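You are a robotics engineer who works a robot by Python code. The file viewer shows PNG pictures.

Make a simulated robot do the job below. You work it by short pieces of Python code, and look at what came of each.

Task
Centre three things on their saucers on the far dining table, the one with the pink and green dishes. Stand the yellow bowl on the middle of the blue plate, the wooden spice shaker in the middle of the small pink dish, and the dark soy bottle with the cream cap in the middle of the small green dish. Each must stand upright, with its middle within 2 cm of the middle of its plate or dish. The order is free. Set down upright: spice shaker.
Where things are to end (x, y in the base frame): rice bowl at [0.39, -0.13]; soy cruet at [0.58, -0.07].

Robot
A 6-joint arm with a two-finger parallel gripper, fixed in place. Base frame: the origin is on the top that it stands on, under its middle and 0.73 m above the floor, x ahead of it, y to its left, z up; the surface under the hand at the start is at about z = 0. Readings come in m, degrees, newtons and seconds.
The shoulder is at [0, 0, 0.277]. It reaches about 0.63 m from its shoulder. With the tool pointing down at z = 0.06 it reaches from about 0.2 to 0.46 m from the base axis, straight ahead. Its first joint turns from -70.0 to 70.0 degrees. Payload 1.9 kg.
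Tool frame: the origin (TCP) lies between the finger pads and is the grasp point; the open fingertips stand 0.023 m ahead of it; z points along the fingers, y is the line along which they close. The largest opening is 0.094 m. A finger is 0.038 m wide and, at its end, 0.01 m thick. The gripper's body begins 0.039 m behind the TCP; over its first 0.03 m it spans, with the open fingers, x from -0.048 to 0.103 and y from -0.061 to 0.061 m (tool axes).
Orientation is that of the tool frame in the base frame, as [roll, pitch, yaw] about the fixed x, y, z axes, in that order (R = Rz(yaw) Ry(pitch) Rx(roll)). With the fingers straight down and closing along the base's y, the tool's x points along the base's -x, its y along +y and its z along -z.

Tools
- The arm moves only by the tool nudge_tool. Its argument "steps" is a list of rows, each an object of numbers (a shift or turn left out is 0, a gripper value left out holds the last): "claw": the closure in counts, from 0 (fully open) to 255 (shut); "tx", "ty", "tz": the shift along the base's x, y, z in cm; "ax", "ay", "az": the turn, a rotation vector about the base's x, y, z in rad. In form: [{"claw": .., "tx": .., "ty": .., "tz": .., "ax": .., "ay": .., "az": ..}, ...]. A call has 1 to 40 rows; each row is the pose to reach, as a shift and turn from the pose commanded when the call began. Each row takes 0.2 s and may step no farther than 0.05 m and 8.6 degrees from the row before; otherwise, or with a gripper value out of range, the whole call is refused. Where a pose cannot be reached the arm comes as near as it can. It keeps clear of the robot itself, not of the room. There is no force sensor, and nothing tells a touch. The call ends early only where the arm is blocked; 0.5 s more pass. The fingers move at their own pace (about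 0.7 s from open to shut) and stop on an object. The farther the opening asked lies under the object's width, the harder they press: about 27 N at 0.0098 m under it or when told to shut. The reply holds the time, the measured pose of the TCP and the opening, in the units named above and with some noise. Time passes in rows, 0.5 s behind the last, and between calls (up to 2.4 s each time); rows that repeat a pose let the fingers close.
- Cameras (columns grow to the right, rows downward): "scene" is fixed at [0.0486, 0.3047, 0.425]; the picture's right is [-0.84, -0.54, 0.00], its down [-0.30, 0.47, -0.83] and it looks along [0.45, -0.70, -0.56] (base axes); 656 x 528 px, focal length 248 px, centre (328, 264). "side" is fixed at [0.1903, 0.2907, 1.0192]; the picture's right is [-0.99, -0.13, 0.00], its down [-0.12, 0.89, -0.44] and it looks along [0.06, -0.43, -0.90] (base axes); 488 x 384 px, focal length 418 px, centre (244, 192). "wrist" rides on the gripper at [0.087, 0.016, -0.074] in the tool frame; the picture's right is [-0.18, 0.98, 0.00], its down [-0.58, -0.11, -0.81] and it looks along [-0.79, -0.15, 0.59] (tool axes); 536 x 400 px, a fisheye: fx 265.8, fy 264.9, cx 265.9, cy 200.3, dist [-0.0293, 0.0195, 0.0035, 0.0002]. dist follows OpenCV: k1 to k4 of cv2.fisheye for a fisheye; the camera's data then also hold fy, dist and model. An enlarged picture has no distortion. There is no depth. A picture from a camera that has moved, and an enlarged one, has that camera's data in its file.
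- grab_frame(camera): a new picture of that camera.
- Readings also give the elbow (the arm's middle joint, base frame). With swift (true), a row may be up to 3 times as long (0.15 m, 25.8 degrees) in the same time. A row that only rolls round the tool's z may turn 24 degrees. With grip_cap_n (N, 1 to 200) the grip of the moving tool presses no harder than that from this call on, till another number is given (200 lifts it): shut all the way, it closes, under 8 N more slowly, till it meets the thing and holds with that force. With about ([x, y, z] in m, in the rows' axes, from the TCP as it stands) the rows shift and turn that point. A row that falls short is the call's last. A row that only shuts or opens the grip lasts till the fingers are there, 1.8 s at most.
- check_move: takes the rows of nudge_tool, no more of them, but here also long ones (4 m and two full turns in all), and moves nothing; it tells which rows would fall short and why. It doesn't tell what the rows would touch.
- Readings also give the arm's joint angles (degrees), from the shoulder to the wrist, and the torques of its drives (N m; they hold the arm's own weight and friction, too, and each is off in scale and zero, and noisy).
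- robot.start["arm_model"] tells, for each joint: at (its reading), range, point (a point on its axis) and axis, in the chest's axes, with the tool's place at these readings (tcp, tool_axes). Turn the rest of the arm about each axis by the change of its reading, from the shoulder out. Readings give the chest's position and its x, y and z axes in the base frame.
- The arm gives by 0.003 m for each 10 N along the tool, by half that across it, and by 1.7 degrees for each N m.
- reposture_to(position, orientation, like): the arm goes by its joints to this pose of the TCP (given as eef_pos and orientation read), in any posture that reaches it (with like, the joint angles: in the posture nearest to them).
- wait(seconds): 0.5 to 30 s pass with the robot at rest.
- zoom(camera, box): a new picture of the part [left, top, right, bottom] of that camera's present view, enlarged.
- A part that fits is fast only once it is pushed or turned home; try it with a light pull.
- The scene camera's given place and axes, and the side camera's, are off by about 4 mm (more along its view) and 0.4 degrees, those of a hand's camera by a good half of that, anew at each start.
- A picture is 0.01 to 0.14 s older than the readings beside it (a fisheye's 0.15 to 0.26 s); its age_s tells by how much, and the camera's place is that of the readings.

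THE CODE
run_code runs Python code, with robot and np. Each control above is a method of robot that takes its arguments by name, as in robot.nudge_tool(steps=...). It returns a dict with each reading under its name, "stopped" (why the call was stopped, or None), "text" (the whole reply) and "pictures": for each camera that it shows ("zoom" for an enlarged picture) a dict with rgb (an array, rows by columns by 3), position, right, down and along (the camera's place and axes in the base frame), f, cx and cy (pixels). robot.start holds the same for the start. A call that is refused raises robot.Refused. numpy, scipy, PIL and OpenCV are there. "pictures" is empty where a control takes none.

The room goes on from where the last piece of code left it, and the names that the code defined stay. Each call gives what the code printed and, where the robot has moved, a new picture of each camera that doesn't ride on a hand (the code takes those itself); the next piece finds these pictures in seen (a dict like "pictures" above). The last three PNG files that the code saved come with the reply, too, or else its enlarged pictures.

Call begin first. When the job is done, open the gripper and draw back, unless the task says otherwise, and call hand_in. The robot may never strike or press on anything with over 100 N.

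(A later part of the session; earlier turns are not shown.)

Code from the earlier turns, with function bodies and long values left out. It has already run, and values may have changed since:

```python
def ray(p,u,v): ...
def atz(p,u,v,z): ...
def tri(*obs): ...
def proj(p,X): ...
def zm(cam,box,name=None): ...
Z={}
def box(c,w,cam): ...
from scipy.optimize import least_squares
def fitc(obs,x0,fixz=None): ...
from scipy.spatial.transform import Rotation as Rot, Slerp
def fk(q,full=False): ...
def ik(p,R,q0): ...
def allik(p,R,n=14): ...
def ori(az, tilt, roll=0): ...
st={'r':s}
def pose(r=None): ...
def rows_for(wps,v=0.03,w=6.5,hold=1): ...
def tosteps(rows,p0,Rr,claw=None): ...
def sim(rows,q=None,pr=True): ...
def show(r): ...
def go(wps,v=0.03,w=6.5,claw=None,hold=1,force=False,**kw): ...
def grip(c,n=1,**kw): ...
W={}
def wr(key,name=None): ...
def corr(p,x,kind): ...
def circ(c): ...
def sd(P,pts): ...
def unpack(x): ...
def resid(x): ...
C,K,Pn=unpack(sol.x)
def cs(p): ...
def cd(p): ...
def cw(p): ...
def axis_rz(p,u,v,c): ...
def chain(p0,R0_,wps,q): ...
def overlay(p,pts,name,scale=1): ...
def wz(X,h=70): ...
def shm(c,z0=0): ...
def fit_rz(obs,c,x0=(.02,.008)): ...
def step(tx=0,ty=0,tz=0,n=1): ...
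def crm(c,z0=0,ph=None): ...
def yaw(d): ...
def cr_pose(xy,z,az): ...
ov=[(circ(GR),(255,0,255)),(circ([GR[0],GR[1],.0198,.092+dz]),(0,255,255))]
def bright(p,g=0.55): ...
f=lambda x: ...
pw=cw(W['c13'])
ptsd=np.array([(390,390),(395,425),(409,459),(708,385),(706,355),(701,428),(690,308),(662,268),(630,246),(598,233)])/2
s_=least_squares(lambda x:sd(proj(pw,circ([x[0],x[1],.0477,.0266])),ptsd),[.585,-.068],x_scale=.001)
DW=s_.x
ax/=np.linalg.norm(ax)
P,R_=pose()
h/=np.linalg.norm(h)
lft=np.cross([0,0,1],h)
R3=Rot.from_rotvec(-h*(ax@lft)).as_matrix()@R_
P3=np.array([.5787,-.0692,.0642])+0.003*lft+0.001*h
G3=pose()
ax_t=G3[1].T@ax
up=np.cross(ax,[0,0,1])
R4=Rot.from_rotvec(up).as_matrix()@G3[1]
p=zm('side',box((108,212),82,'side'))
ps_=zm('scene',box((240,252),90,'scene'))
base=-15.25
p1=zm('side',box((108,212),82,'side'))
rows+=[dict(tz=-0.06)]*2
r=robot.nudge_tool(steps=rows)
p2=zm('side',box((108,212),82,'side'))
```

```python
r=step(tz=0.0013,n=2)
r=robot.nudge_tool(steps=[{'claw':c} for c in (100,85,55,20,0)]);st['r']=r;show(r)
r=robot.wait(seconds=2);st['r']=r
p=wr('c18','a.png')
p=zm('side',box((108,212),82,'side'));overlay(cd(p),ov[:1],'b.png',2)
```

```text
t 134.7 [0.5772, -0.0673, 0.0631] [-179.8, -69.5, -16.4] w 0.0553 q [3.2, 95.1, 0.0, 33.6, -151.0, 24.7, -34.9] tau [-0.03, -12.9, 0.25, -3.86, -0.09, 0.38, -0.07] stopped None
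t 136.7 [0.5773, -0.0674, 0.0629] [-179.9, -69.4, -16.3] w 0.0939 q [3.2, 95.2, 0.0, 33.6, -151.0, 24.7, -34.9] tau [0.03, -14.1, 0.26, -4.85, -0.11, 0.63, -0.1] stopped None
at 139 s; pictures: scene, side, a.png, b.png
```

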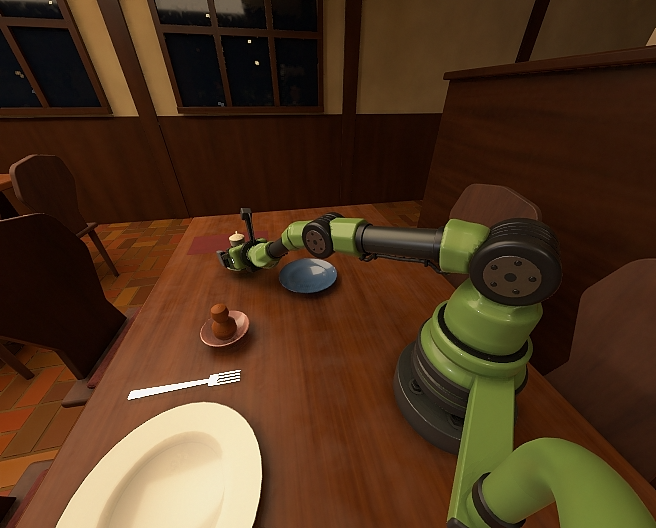

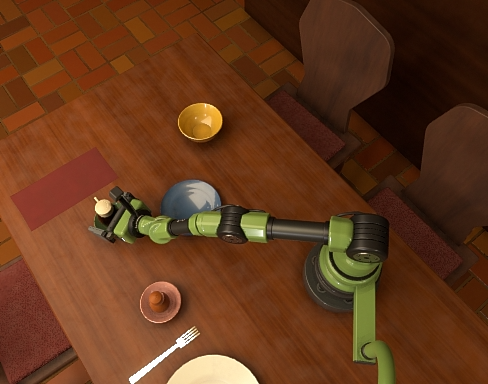

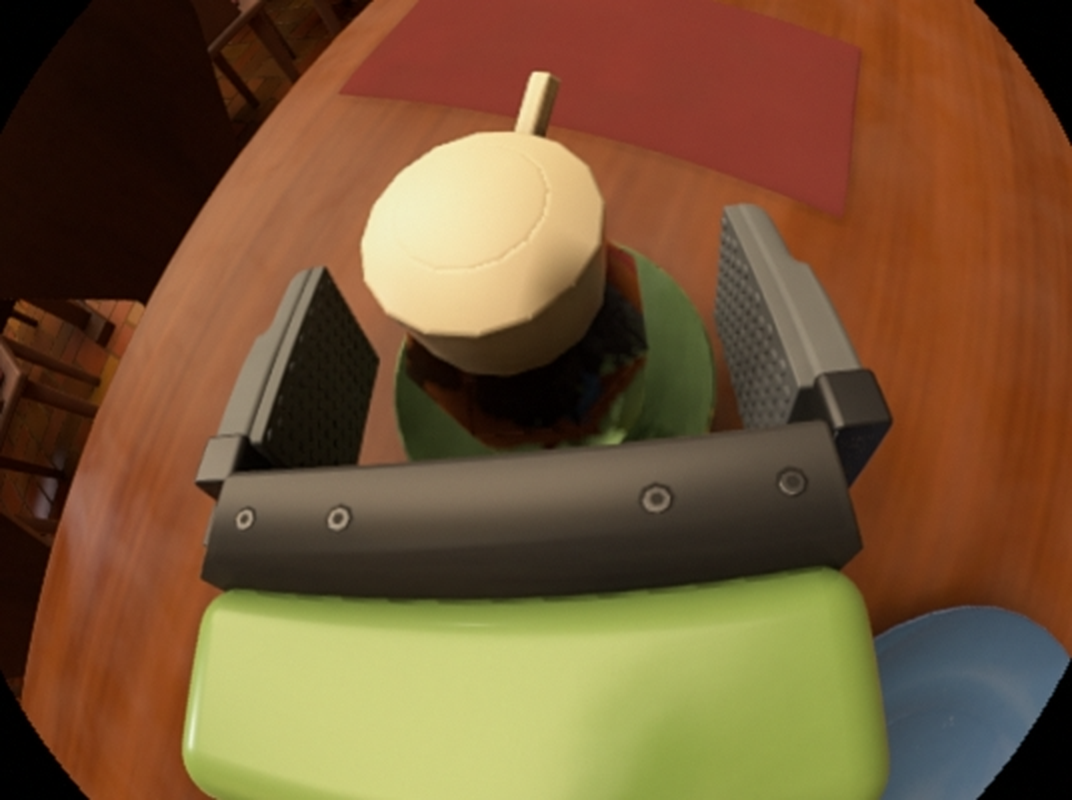

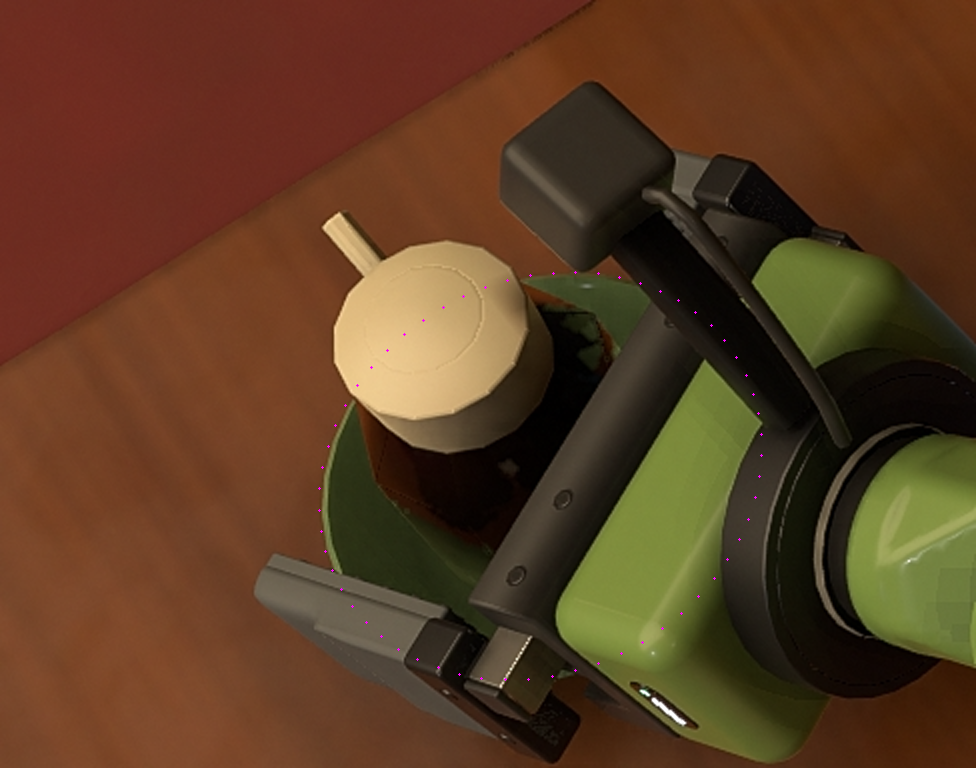

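```python
P,R_=pose()
wps=[(P-0.022*R_[:,2]+[0,0,.006],ori(-17,66,180)),(P-0.065*R_[:,2]+[0,0,.02],ori(-22,63,180)),([.46,-.05,.19],ori(-30,50,180)),([.42,-.15,.20],ori(-40,32,180))]
Q,e=sim(rows_for(wps,v=.018))
r=go(wps,v=.018)
BW=C['bowl'].copy();p=cs(Z['bowl_s'])
for n,pts in [('rim',[(177,227),(476,232)]),('stripe',[(184,255),(472,258)]),('kink',[(205,305),(441,312)]),('foot top',[(252,350)])]:
    print(n,[axis_rz(p,*a,BW) for a in pts])
p=zm('scene',box((348,232),80,'scene'));overlay(cs(p),[(circ(BW),(0,255,255))],'a.png')
p=zm('side',box((108,212),82,'side'));overlay(cd(p),ov,'b.png')
```

```text
sim n 23 maxerr 0.0000 maxstep [ 3.  6.  0. 12. 13.  4. 14.] end [  15.   42.    0.   87.  -40.   29. -136.]
t 143.7 [0.4191, -0.1509, 0.2012] [180.0, -32.1, -40.1] w 0.0939 q [14.9, 42.3, 0.0, 86.8, -39.9, 28.9, -135.5] tau [0.26, -10.8, 0.26, -4.33, -0.17, -0.42, -0.04] stopped None
rim [array([0.0616, 0.057 ]), array([0.0618, 0.0605])]
stripe [array([0.0586, 0.0441]), array([0.0612, 0.0486])]
kink [array([0.0494, 0.0203]), array([0.0506, 0.0221])]
foot top [array([ 0.0288, -0.0016])]
at 144 s; pictures: scene, side, a.png, b.png
```

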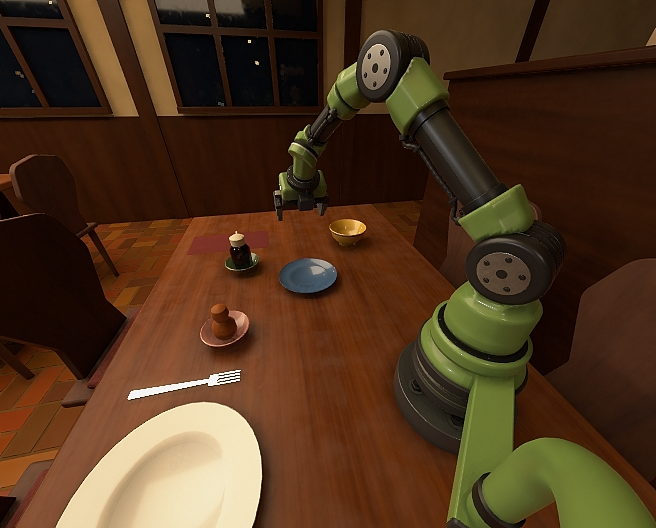

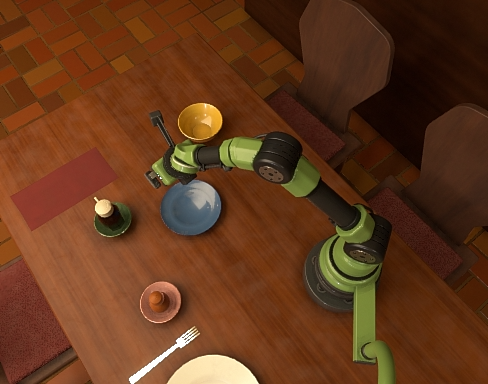

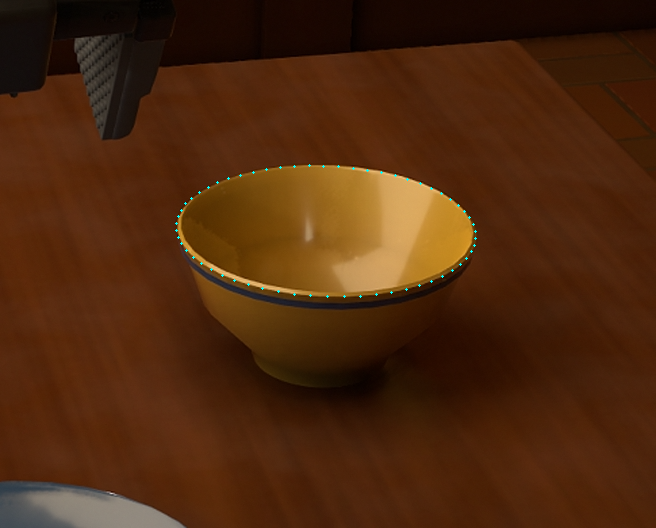

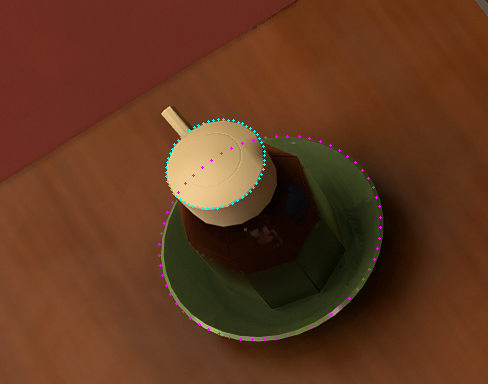

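```python
print('outer kink',fit_rz([(cd(Z['bowl_d']),[(245,310),(200,303),(300,299),(335,273),(175,286)]),(cs(Z['bowl_s']),[(205,305),(441,312)])],BW,(.05,.025)))
print('inner floor',fit_rz([(cd(Z['bowl_d']),[(200,243),(311,240),(256,197)])],BW,(.026,.008)))
print('inner kink',fit_rz([(cd(Z['bowl_d']),[(255,135),(148,212)]),(cs(Z['bowl_s']),[(320,238)])],BW,(.046,.025)))
PL=C['plate'].copy()
print('plate floor',fit_rz([(cw(W['p1']),np.array([(392,85),(585,78),(480,165)])/2),(cs(Z['plate_s']),[(200,285),(477,255),(320,353)])],PL,(.045,.006)))
TB=21
def bw_pose(c,az,z=.047,rg=.0555,t=TB):
    ub=np.array([np.cos(np.radians(az)),np.sin(np.radians(az))])
    return np.array([*(c[:2]-rg*ub),z]),ori(az,t,-90)
Pb,Rb=bw_pose(BW,-46)
for azp_ in(-46,-65):
    Pp,Rp_=bw_pose(PL,azp_,.054)
    Q,e=sim(rows_for([(Pb-0.09*Rb[:,2],Rb),(Pb,Rb),(Pb+[0,0,.06],Rb),(Pp+[0,0,.06],Rp_),(Pp,Rp_),(Pp-0.08*Rp_[:,2],Rp_)]));print(Q[::3].round(0))
```

```text
outer kink (array([0.0508, 0.0256]), np.float64(0.6879174770983534))
inner floor (array([0.0273, 0.0072]), np.float64(0.26371104029468595))
inner kink (array([0.05 , 0.028]), np.float64(0.6101863919317649))
plate floor (array([0.0476, 0.0121]), np.float64(6.631213953872267))
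sim n 46 maxerr 0.0000 maxstep [ 4.  7.  0.  8. 14.  5. 15.] end [  5.  40.   0. 115. -62.  19.   1.]
[[  15.   42.    0.   87.  -40.   29. -136.]
 [  17.   43.    0.   87.  -39.   28. -128.]
 [  21.   45.    0.   87.  -37.   27. -118.]
 [  26.   47.    0.   85.  -32.   27. -110.]
 [  31.   50.    0.   82.  -25.   29. -103.]
 [  36.   53.    0.   78.  -19.   31.  -98.]
 [  40.   56.    0.   73.  -14.   34.  -94.]
 [  41.   62.    0.   67.  -12.   35.  -92.]
 [  42.   79.    0.   46.  -13.   39.  -94.]
 [  42.   69.    0.   51.  -14.   45.  -96.]
 [  36.   60.    0.   73.  -16.   30.  -81.]
 [  26.   52.    0.   93.  -30.   20.  -52.]
 [  14.   47.    0.  104.  -51.   18.  -19.]
 [   9.   49.    0.  107.  -65.   17.    2.]
 [   8.   54.    0.  107.  -85.   15.   24.]
 [   5.   40.    0.  115.  -62.   19.    1.]]
sim n 47 maxerr 0.0000 maxstep [ 4.  7.  0.  8.  6.  4. 12.] end [ -0.  45.   0. 102. -49.  35.   1.]
[[  15.   42.    0.   87.  -40.   29. -136.]
 [  17.   43.    0.   87.  -39.   28. -128.]
 [  21.   45.    0.   87.  -37.   27. -118.]
 [  26.   47.    0.   85.  -32.   27. -110.]
 [  31.   50.    0.   82.  -25.   29. -103.]
 [  36.   53.    0.   78.  -19.   31.  -98.]
 [  40.   56.    0.   73.  -14.   34.  -94.]
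 [  41.   62.    0.   67.  -12.   35.  -92.]
 [  42.   79.    0.   46.  -13.   39.  -94.]
 [  42.   69.    0.   51.  -14.   45.  -96.]
 [  36.   61.    0.   70.  -19.   33.  -76.]
 [  25.   54.    0.   87.  -34.   27.  -42.]
 [  13.   50.    0.   95.  -47.   29.  -15.]
 [   4.   50.    0.   97.  -49.   34.   -3.]
 [   4.   60.    0.   94.  -60.   27.   13.]
 [   1.   48.    0.  101.  -51.   33.    4.]]
at 144 s; pictures: none, as the robot has not moved
```

```python
TB=20
Pb,Rb=bw_pose(BW,-46,.050,.0558,TB)
r=go([(Pb-0.11*Rb[:,2],Rb),(Pb-0.055*Rb[:,2],Rb)],claw=150,hold=3)
r=robot.wait(seconds=1.5);st['r']=r
p=wr('b2');overlay(cw(p),[(circ(BW),(0,255,255)),(Pb,(255,0,0))],'a.png',2)
p=zm('scene',box((348,222),90,'scene'));overlay(cs(p),[(circ(BW),(0,255,255)),(pose()[0],(255,0,0))],'b.png')
```

```text
t 148.9 [0.3549, -0.3199, 0.103] [-160.2, 0.0, -136.0] w 0.0392 q [41.5, 65.6, 0.0, 61.2, -12.7, 39.0, -93.6] tau [-0.04, -13.37, 0.27, -3.74, 0.0, -0.38, -0.05] stopped None
at 150 s; pictures: scene, side, a.png, b.png
```

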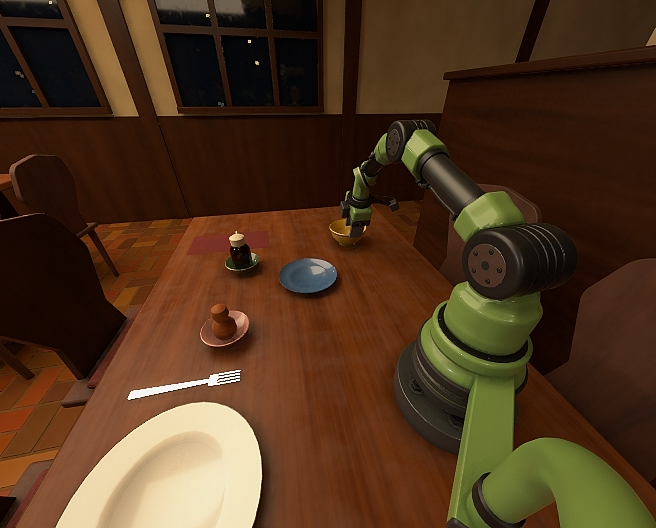

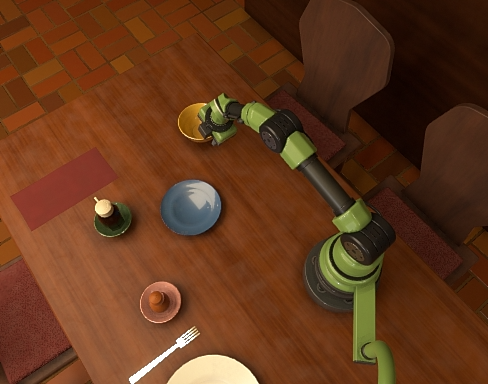

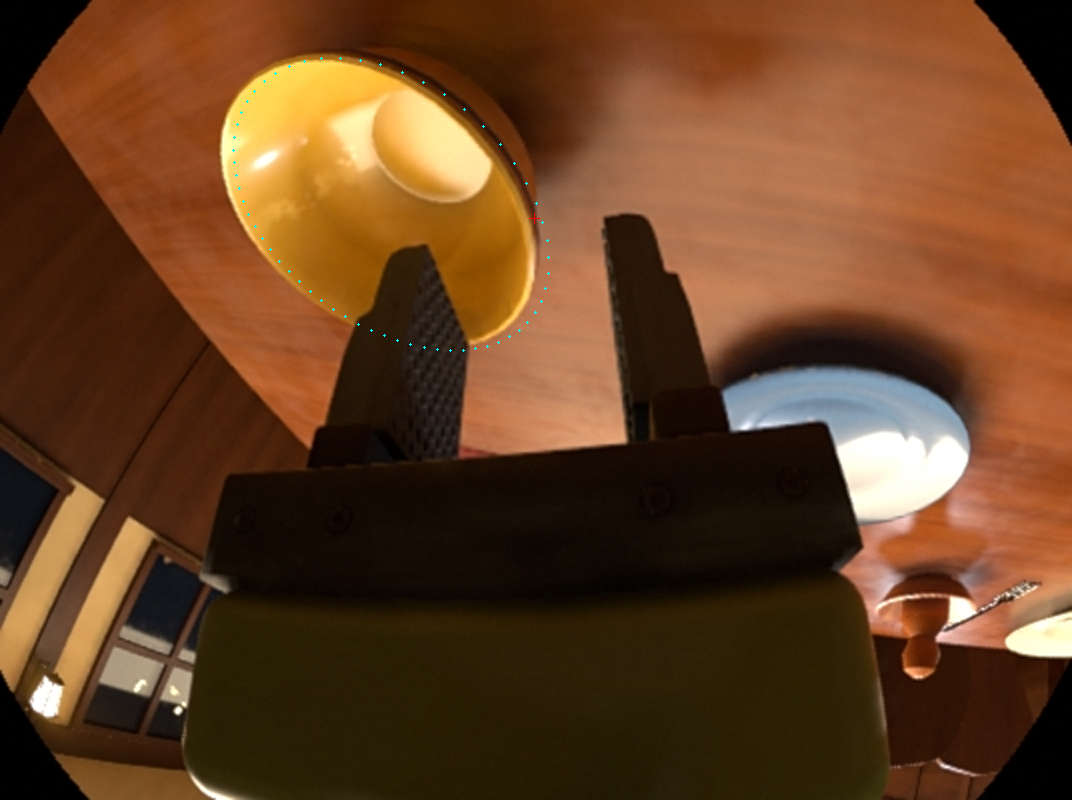

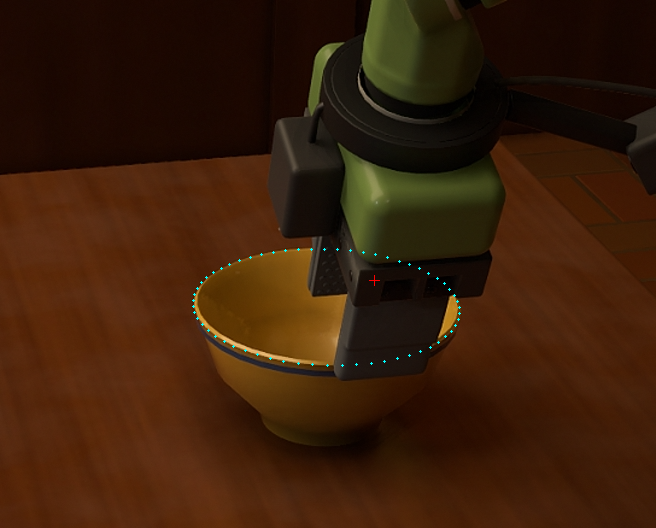

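```python
p=cw(W['b2']);pts=np.array([(220,150),(236,95),(270,65),(318,54),(380,66),(440,99),(495,152),(526,205),(537,255),(525,307),(490,338),(320,308),(270,263),(236,208)])/2
s_=least_squares(lambda x:sd(proj(p,circ([x[0],x[1],.0619,x[2]])),pts),[.406,-.373,.058],x_scale=.001);print(s_.x,np.std(s_.fun))
B2=np.array([s_.x[0],s_.x[1],.0619,s_.x[2]])
Pb,Rb=bw_pose(B2,-46,B2[3]-0.008,.0556,TB);print(Pb)
r=go([(Pb-0.035*Rb[:,2],Rb),(Pb,Rb)],v=.012,hold=2)
if np.linalg.norm(pose()[0]-Pb)>0.0015: r=go([(Pb,Rb)])
p=wr('b3');overlay(cw(p),[(circ(B2),(0,255,255)),(pose()[0],(255,0,0))],'a.png',2)
p=zm('scene',box((348,222),90,'scene'),'b.png')
```

```text
[ 0.4053 -0.3772  0.0601] 0.5225675727029406
[ 0.3667 -0.3372  0.0521]
t 152.4 [0.3665, -0.3356, 0.0515] [-159.8, -0.1, -135.9] w 0.0392 q [42.0, 80.0, 0.0, 43.2, -13.4, 42.6, -95.5] tau [-0.25, -13.06, 0.35, -4.6, -0.07, -0.21, -0.05] stopped None
t 153.1 [0.367, -0.3381, 0.0513] [-160.2, -0.1, -136.0] w 0.0392 q [42.2, 80.8, 0.0, 41.1, -13.6, 44.6, -96.5] tau [0.29, -13.18, 0.31, -4.58, -0.06, -0.22, -0.15] stopped None
at 153 s; pictures: scene, side, a.png, b.png
```

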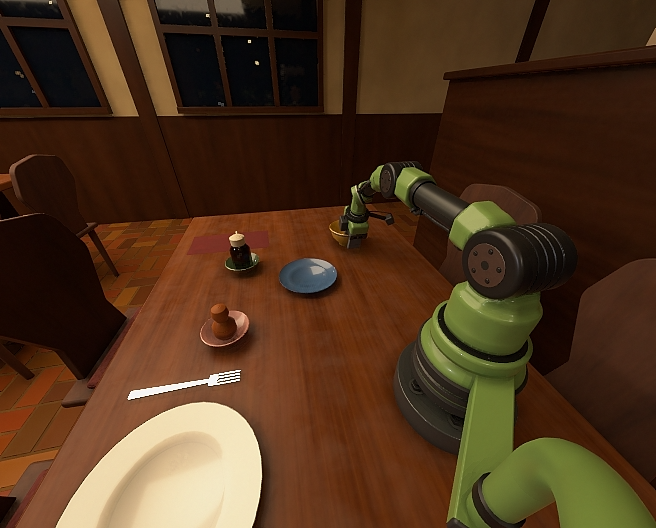

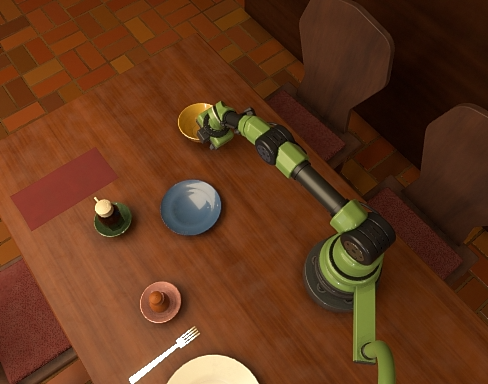

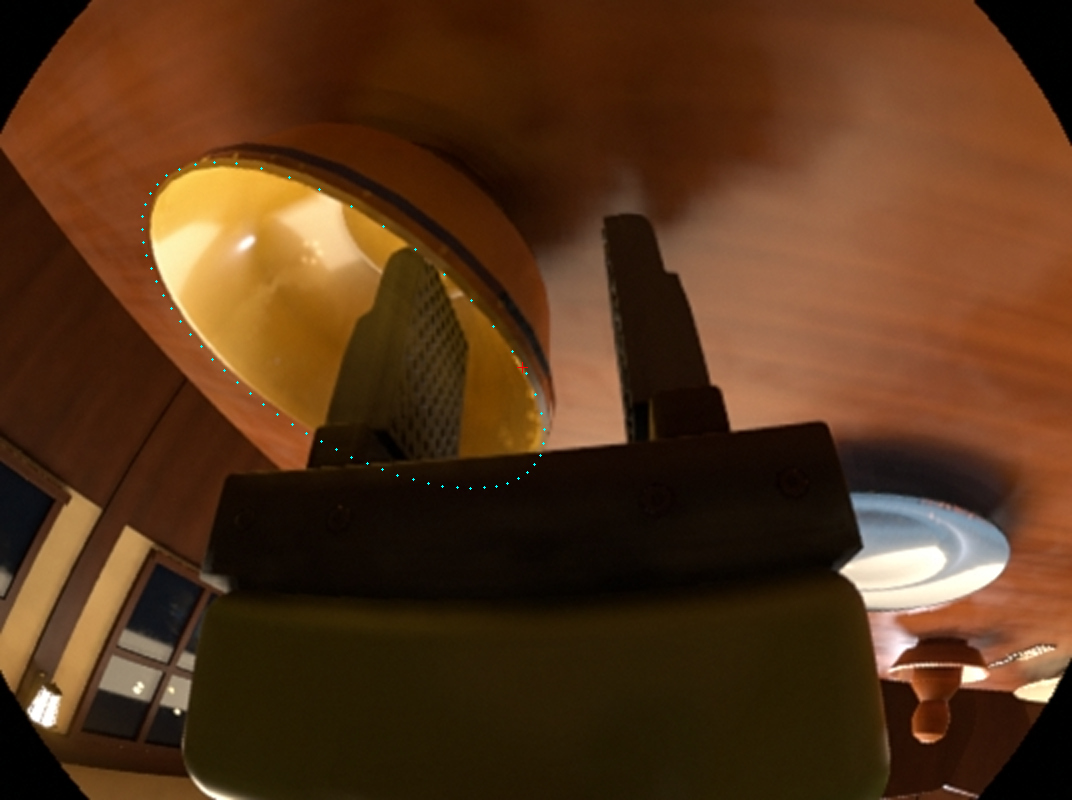

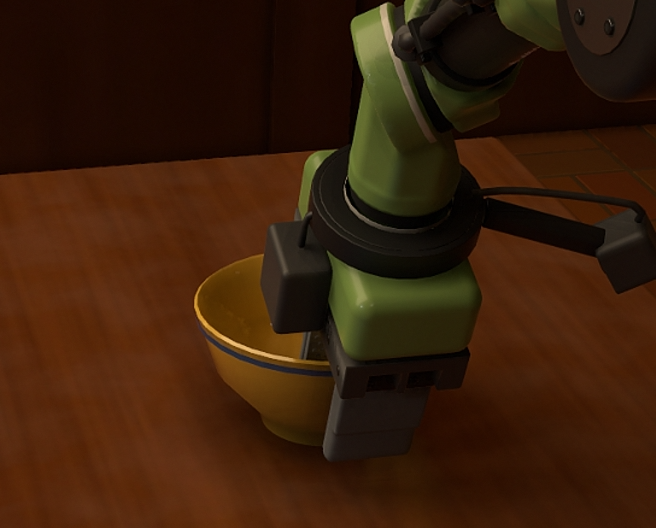

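```python
ub=np.array([np.cos(np.radians(-46)),np.sin(np.radians(-46)),0])
r=step(*(-0.0015*ub+[0,0,-0.0005]),n=2)
r=robot.nudge_tool(steps=[{'claw':c} for c in (185,210,222)],grip_cap_n=30);st['r']=r;show(r)
r=grip(255,3)
Gb=pose();wr('b4','a.png')
if 0.002<r['width']<0.015:
    r=go([(Gb[0]+[0,0,0.025],Gb[1])],v=0.008,hold=3);wr('b5','b.png');show(r)
    zm('scene',box((348,222),90,'scene'),'c.png')
```

```text
t 153.7 [0.3656, -0.3376, 0.0511] [-160.2, -0.1, -136.0] w 0.0392 q [42.3, 80.3, 0.0, 42.3, -13.3, 43.9, -96.4] tau [0.3, -14.38, 0.34, -4.01, 0.06, -0.37, -0.04] stopped None
t 154.9 [0.3657, -0.3377, 0.0513] [-160.2, 0.0, -135.8] w 0.0123 q [42.3, 80.3, 0.0, 42.2, -13.3, 43.9, -96.5] tau [0.07, -12.64, 0.19, -4.32, -0.02, -0.11, -0.12] stopped None
t 155.9 [0.3657, -0.3377, 0.0515] [-160.3, 0.1, -135.9] w 0.0104 q [42.3, 80.3, 0.0, 42.2, -13.4, 43.9, -96.4] tau [0.07, -13.11, 0.29, -3.95, 0.0, -0.17, -0.08] stopped None
t 157.6 [0.3652, -0.3369, 0.074] [-160.4, 0.1, -135.9] w 0.0104 q [42.3, 75.5, 0.0, 46.2, -13.6, 45.1, -96.9] tau [0.0, -15.08, 0.27, -5.11, -0.02, -0.47, -0.09] stopped None
t 157.6 [0.3652, -0.3369, 0.074] [-160.4, 0.1, -135.9] w 0.0104 q [42.3, 75.5, 0.0, 46.2, -13.6, 45.1, -96.9] tau [0.0, -15.08, 0.27, -5.11, -0.02, -0.47, -0.09] stopped None
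at 158 s; pictures: scene, side, a.png, b.png, c.png
```

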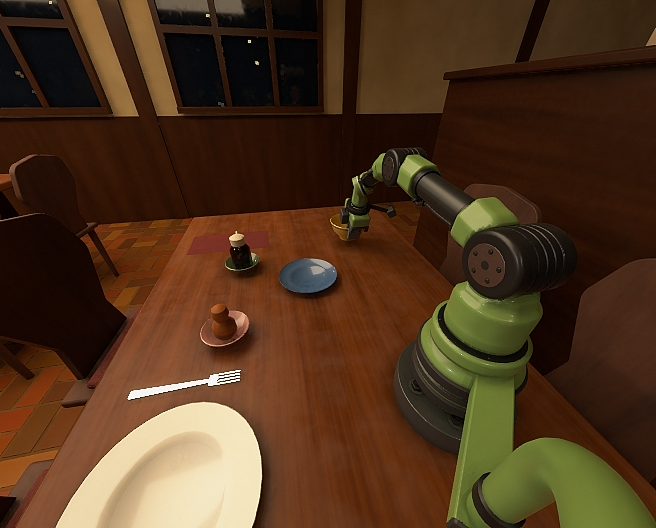

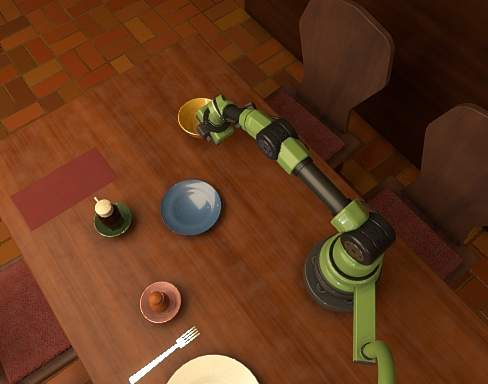

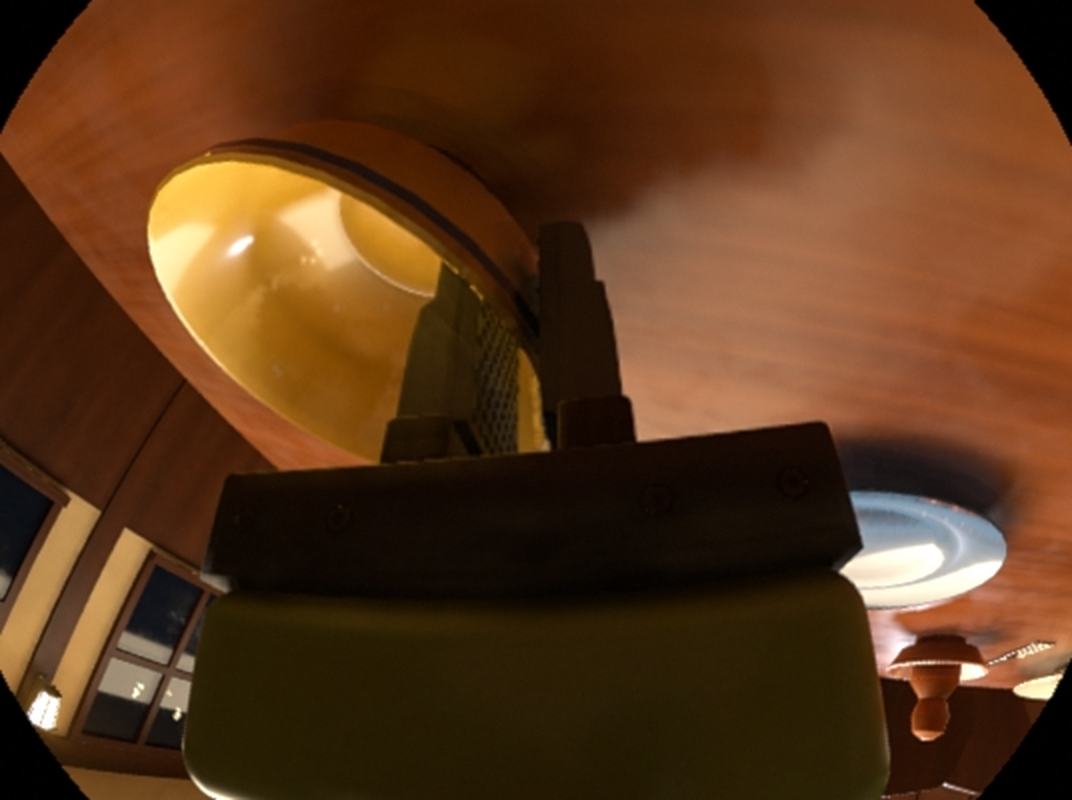

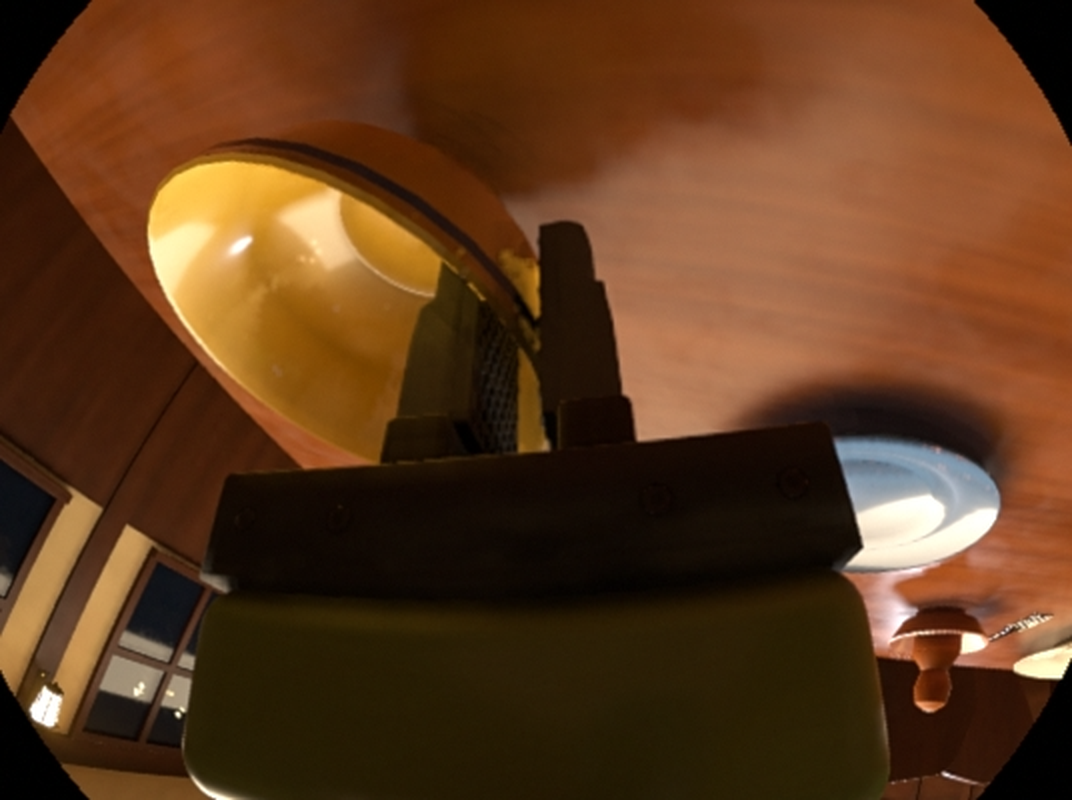

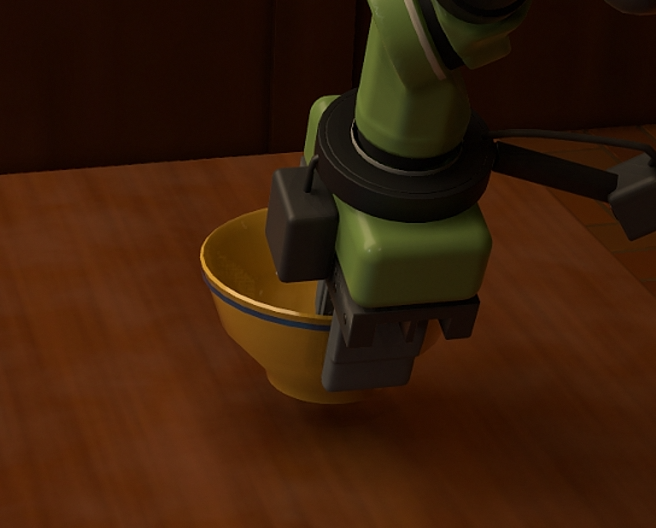

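```python
bc=np.array([B2[0],B2[1],B2[3]])-0.0012*ub
Lbw=Gb[1].T@(bc-Gb[0])
def bp(xy,dz,dyaw):
    R_=yaw(dyaw)@Gb[1];o=R_@Lbw
    return np.array([xy[0]-o[0],xy[1]-o[1],Gb[0][2]+dz]),R_
tgt=PL[:2]+[0.001,-0.001]
wps=[(Gb[0]+[-.003,.01,.055],Gb[1]),bp(tgt,.055,-17),bp(tgt,.022,-17)]
Q,e=sim(rows_for(wps+[bp(tgt,.005,-17)],v=.02))
r=go(wps,v=.02,w=4,hold=3)
P,R_=pose();cb=P+R_@Lbw;print(cb,PL)
ovb=[(circ(PL),(255,0,255)),(circ([cb[0],cb[1],.0619,cb[2]]),(0,255,255))]
p=zm('scene',box((308,262),100,'scene'));overlay(cs(p),ovb,'a.png')
p=zm('side',box((191,203),90,'side'));overlay(cd(p),ovb,'b.png',2)
p=wr('b6');overlay(cw(p),ovb,'c.png',2)
```

```text
sim n 25 maxerr 0.0000 maxstep [3. 3. 0. 5. 4. 3. 8.] end [  5.  60.   0.  95. -57.  25.   8.]
t 162.7 [0.3682, -0.0822, 0.0743] [-160.1, 0.3, -153.0] w 0.0103 q [5.3, 56.3, 0.0, 96.2, -53.5, 26.8, 3.5] tau [0.08, -12.03, 0.25, -3.04, -0.1, 0.04, -0.14] stopped None
[ 0.3939 -0.1305  0.0831] [ 0.3918 -0.1296  0.0795  0.0163]
at 163 s; pictures: scene, side, a.png, b.png, c.png
```

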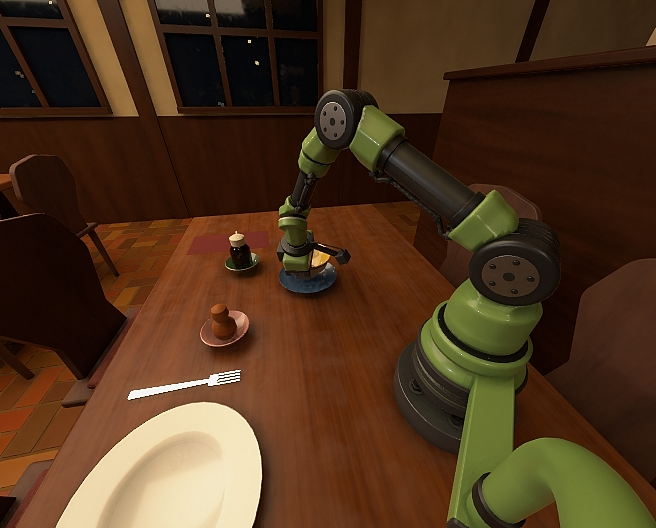

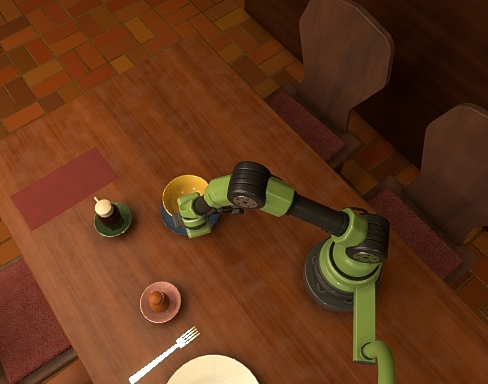

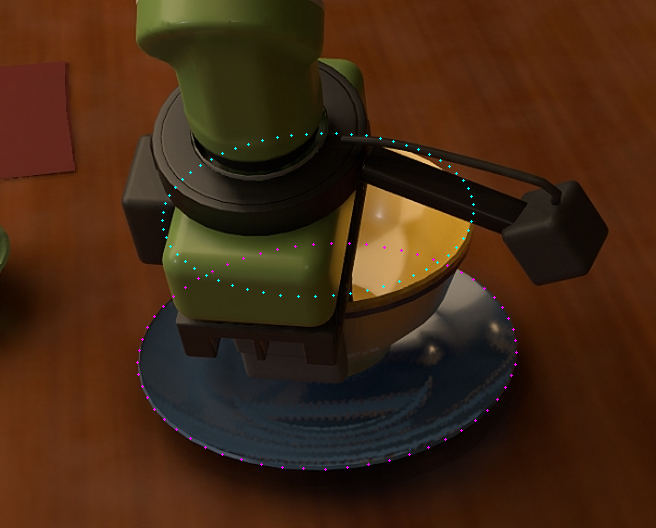

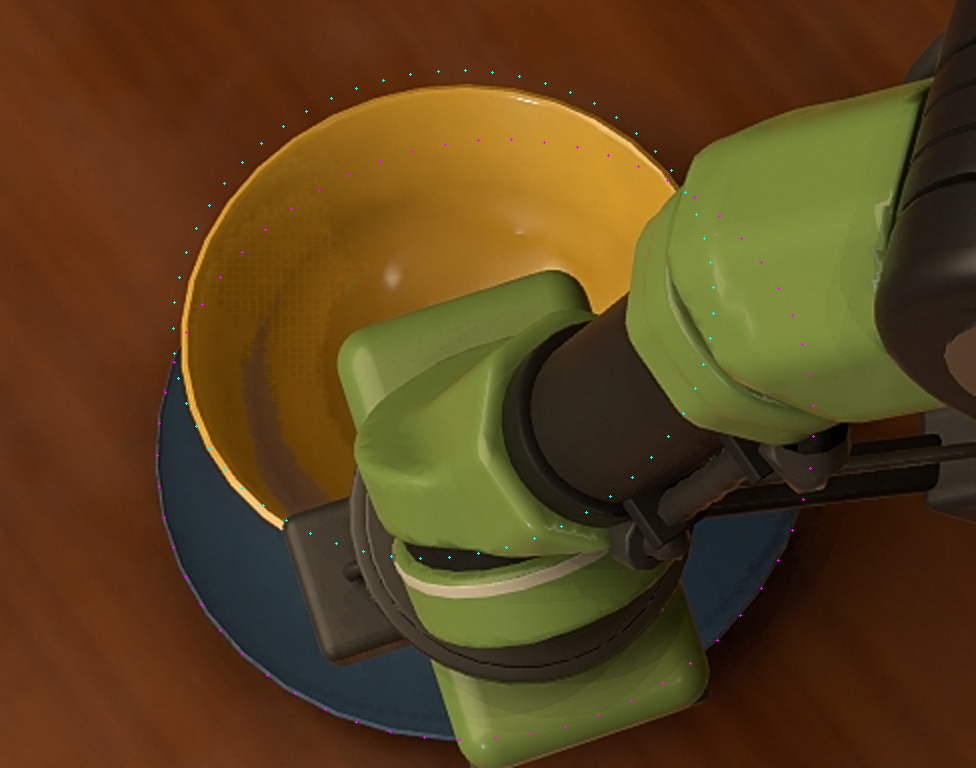

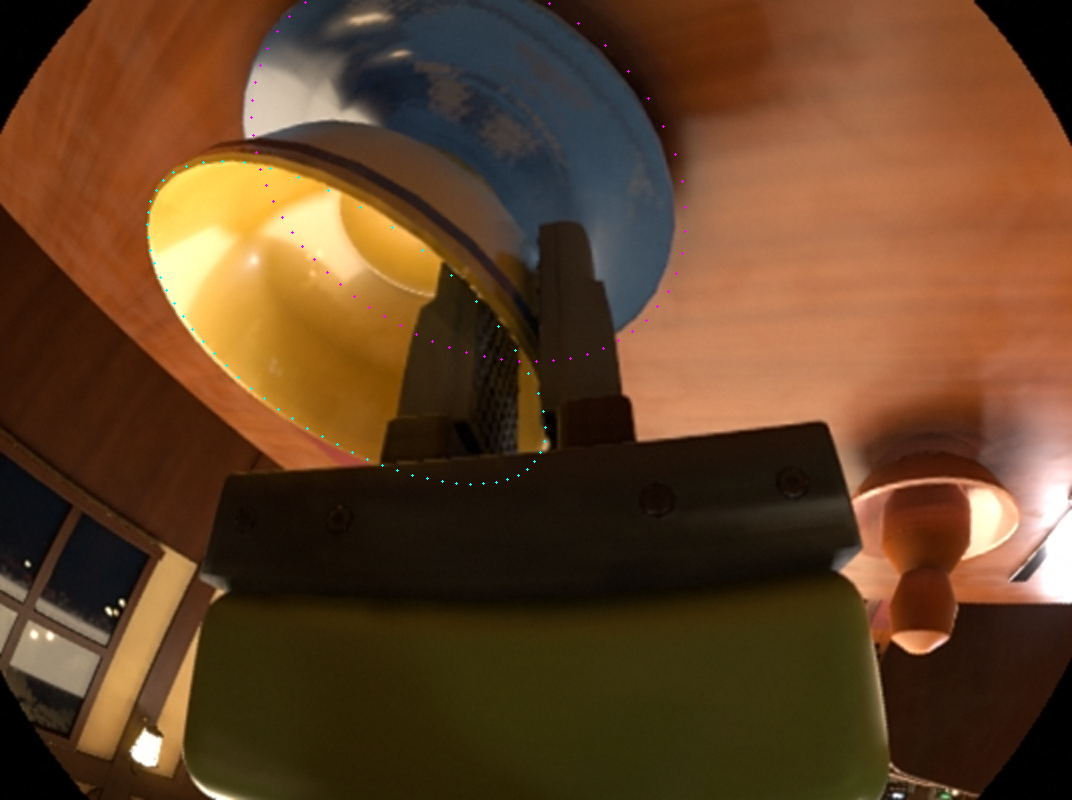

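```python
r=step(-0.0005,-0.002,-0.005,2)
r=step(0,0,-0.004,2)
r=step(0,0,-0.002,2)
base=r['joint torques'][1]
for i in range(8):
    r=step(tz=-0.0015,n=2)
    if r['joint torques'][1]>base+0.9 : break
print('dz',pose()[0][2]-Gb[0][2])
p=zm('scene',box((308,262),100,'scene'),'a.png')
p=wr('b7','c.png')
```

```text
t 163.4 [0.3679, -0.0845, 0.0696] [-160.1, 0.3, -153.0] w 0.0103 q [5.8, 57.1, 0.0, 96.1, -54.7, 26.1, 4.8] tau [0.27, -11.4, 0.28, -3.18, -0.19, -0.04, -0.05] stopped None
t 164.1 [0.3662, -0.0845, 0.0658] [-160.1, 0.3, -153.0] w 0.0103 q [5.7, 57.9, 0.0, 95.7, -55.3, 25.8, 5.7] tau [0.21, -11.59, 0.28, -2.77, -0.17, -0.04, -0.05] stopped None
t 164.6 [0.3674, -0.0844, 0.0629] [-160.0, 0.2, -152.9] w 0.0103 q [5.7, 58.2, 0.0, 95.8, -55.8, 25.6, 6.3] tau [0.1, -11.39, 0.27, -3.4, -0.18, -0.04, -0.04] stopped None
t 165.1 [0.3677, -0.0854, 0.0623] [-160.2, 0.2, -153.1] w 0.0103 q [5.7, 58.5, 0.0, 95.7, -56.1, 25.4, 6.8] tau [0.03, -11.48, 0.29, -3.36, -0.2, -0.03, -0.03] stopped None
t 165.6 [0.3662, -0.0842, 0.0612] [-160.2, 0.2, -153.1] w 0.0103 q [5.7, 58.8, 0.0, 95.7, -56.5, 25.2, 7.4] tau [0.07, -11.56, 0.24, -3.38, -0.18, -0.02, -0.05] stopped None
t 166.3 [0.3668, -0.0837, 0.059] [-160.2, 0.2, -153.1] w 0.0103 q [5.7, 58.9, 0.0, 95.7, -56.9, 25.0, 7.8] tau [0.05, -11.5, 0.26, -2.98, -0.19, -0.03, -0.04] stopped None
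t 166.9 [0.3676, -0.085, 0.0594] [-160.1, 0.3, -152.9] w 0.0103 q [5.7, 59.0, 0.0, 95.7, -57.2, 24.9, 8.2] tau [0.04, -11.46, 0.29, -2.74, -0.18, -0.02, -0.04] stopped None
t 167.3 [0.3671, -0.0852, 0.0586] [-160.0, 0.2, -153.1] w 0.0103 q [5.7, 59.4, 0.0, 95.2, -57.0, 25.2, 7.9] tau [-0.2, -10.57, 0.25, -3.32, -0.14, 0.03, -0.12] stopped None
t 168.1 [0.3674, -0.0848, 0.0584] [-159.7, 0.0, -153.1] w 0.0103 q [5.5, 59.5, 0.0, 95.2, -58.0, 25.5, 8.9] tau [0.2, -9.29, 0.2, -1.93, -0.04, -0.36, -0.06] stopped None
dz 0.006900000000000003
at 168 s; pictures: scene, side, a.png, c.png
```

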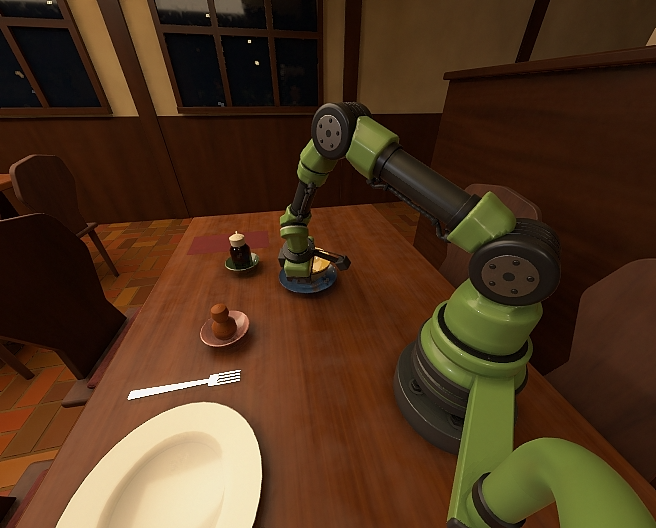

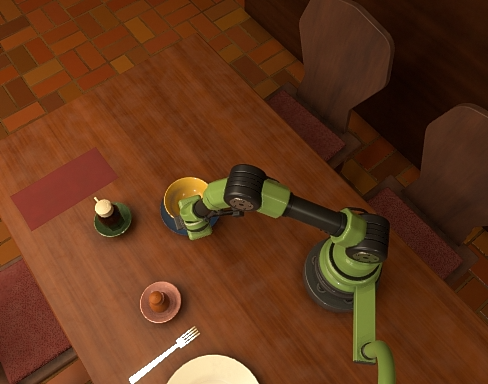

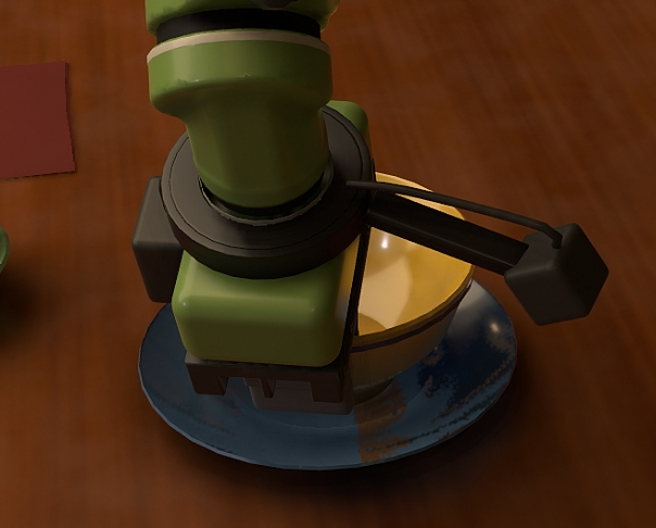

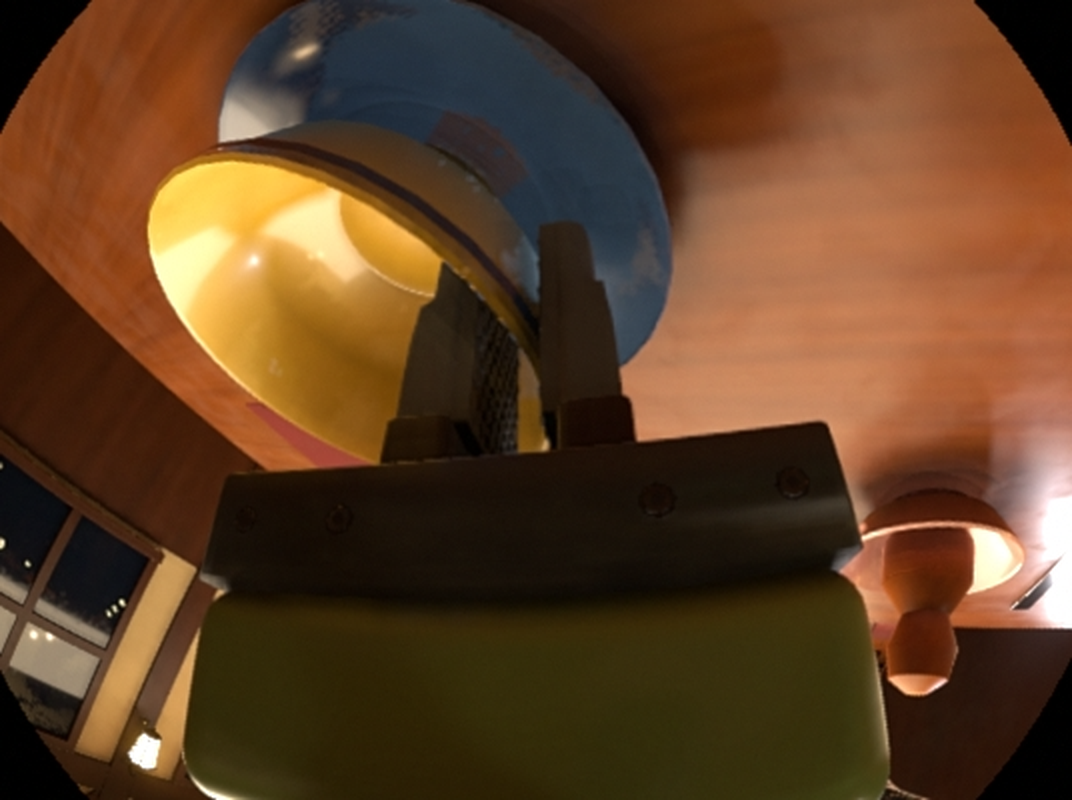

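```python
r=step(tz=0.001,n=2)
r=robot.nudge_tool(steps=[{'claw':c} for c in (215,195,168,168)]);st['r']=r;show(r)
P,R_=pose()
r=go([(P-0.05*R_[:,2],R_),(P-0.11*R_[:,2]+[0,0,.01],R_)],v=.015)
r=go([([0.27,-0.22,0.27],ori(-60,10,-90))],claw=0)
r=robot.wait(seconds=5);st['r']=r;show(r)
F={}
F['bs']=p=zm('scene',box((308,268),90,'scene'));overlay(cs(p),[(circ(PL),(255,0,255)),(circ([PL[0],PL[1],.0619,.0573+.007]),(0,255,255))],'a.png')
F['bd']=p=zm('side',box((191,203),90,'side'));overlay(cd(p),[(circ(PL),(255,0,255)),(circ([PL[0],PL[1],.0619,.0573+.007]),(0,255,255))],'b.png',2)
```

```text
t 168.6 [0.3673, -0.0849, 0.0584] [-159.7, 0.1, -153.1] w 0.0103 q [5.5, 59.4, 0.0, 95.3, -57.9, 25.3, 8.8] tau [0.18, -10.14, 0.32, -2.23, 0.05, -0.23, -0.13] stopped None
t 170.4 [0.3686, -0.0852, 0.0567] [-159.7, 0.1, -153.0] w 0.0321 q [5.7, 59.8, 0.0, 95.0, -58.0, 25.1, 8.9] tau [0.02, -11.2, 0.29, -2.65, -0.07, 0.06, -0.1] stopped None
t 173.3 [0.3509, -0.0513, 0.1683] [-159.7, 0.0, -153.0] w 0.0321 q [-0.1, 37.8, 0.0, 102.8, -43.3, 40.0, -10.6] tau [0.18, -10.42, 0.34, -3.76, -0.07, 0.03, -0.15] stopped None
t 175.8 [0.2697, -0.2203, 0.2719] [-170.2, 0.2, -150.3] w 0.0941 q [37.6, 24.4, 0.0, 91.2, -22.0, 64.9, -82.8] tau [0.2, -9.76, 0.29, -4.53, -0.09, -0.08, -0.06] stopped None
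t 180.8 [0.2698, -0.2203, 0.2719] [-170.1, 0.1, -150.3] w 0.0941 q [37.5, 24.4, 0.0, 91.3, -22.1, 64.8, -82.6] tau [0.02, -8.98, 0.25, -4.15, -0.02, -0.14, -0.09] stopped None
at 181 s; pictures: scene, side, a.png, b.png
```

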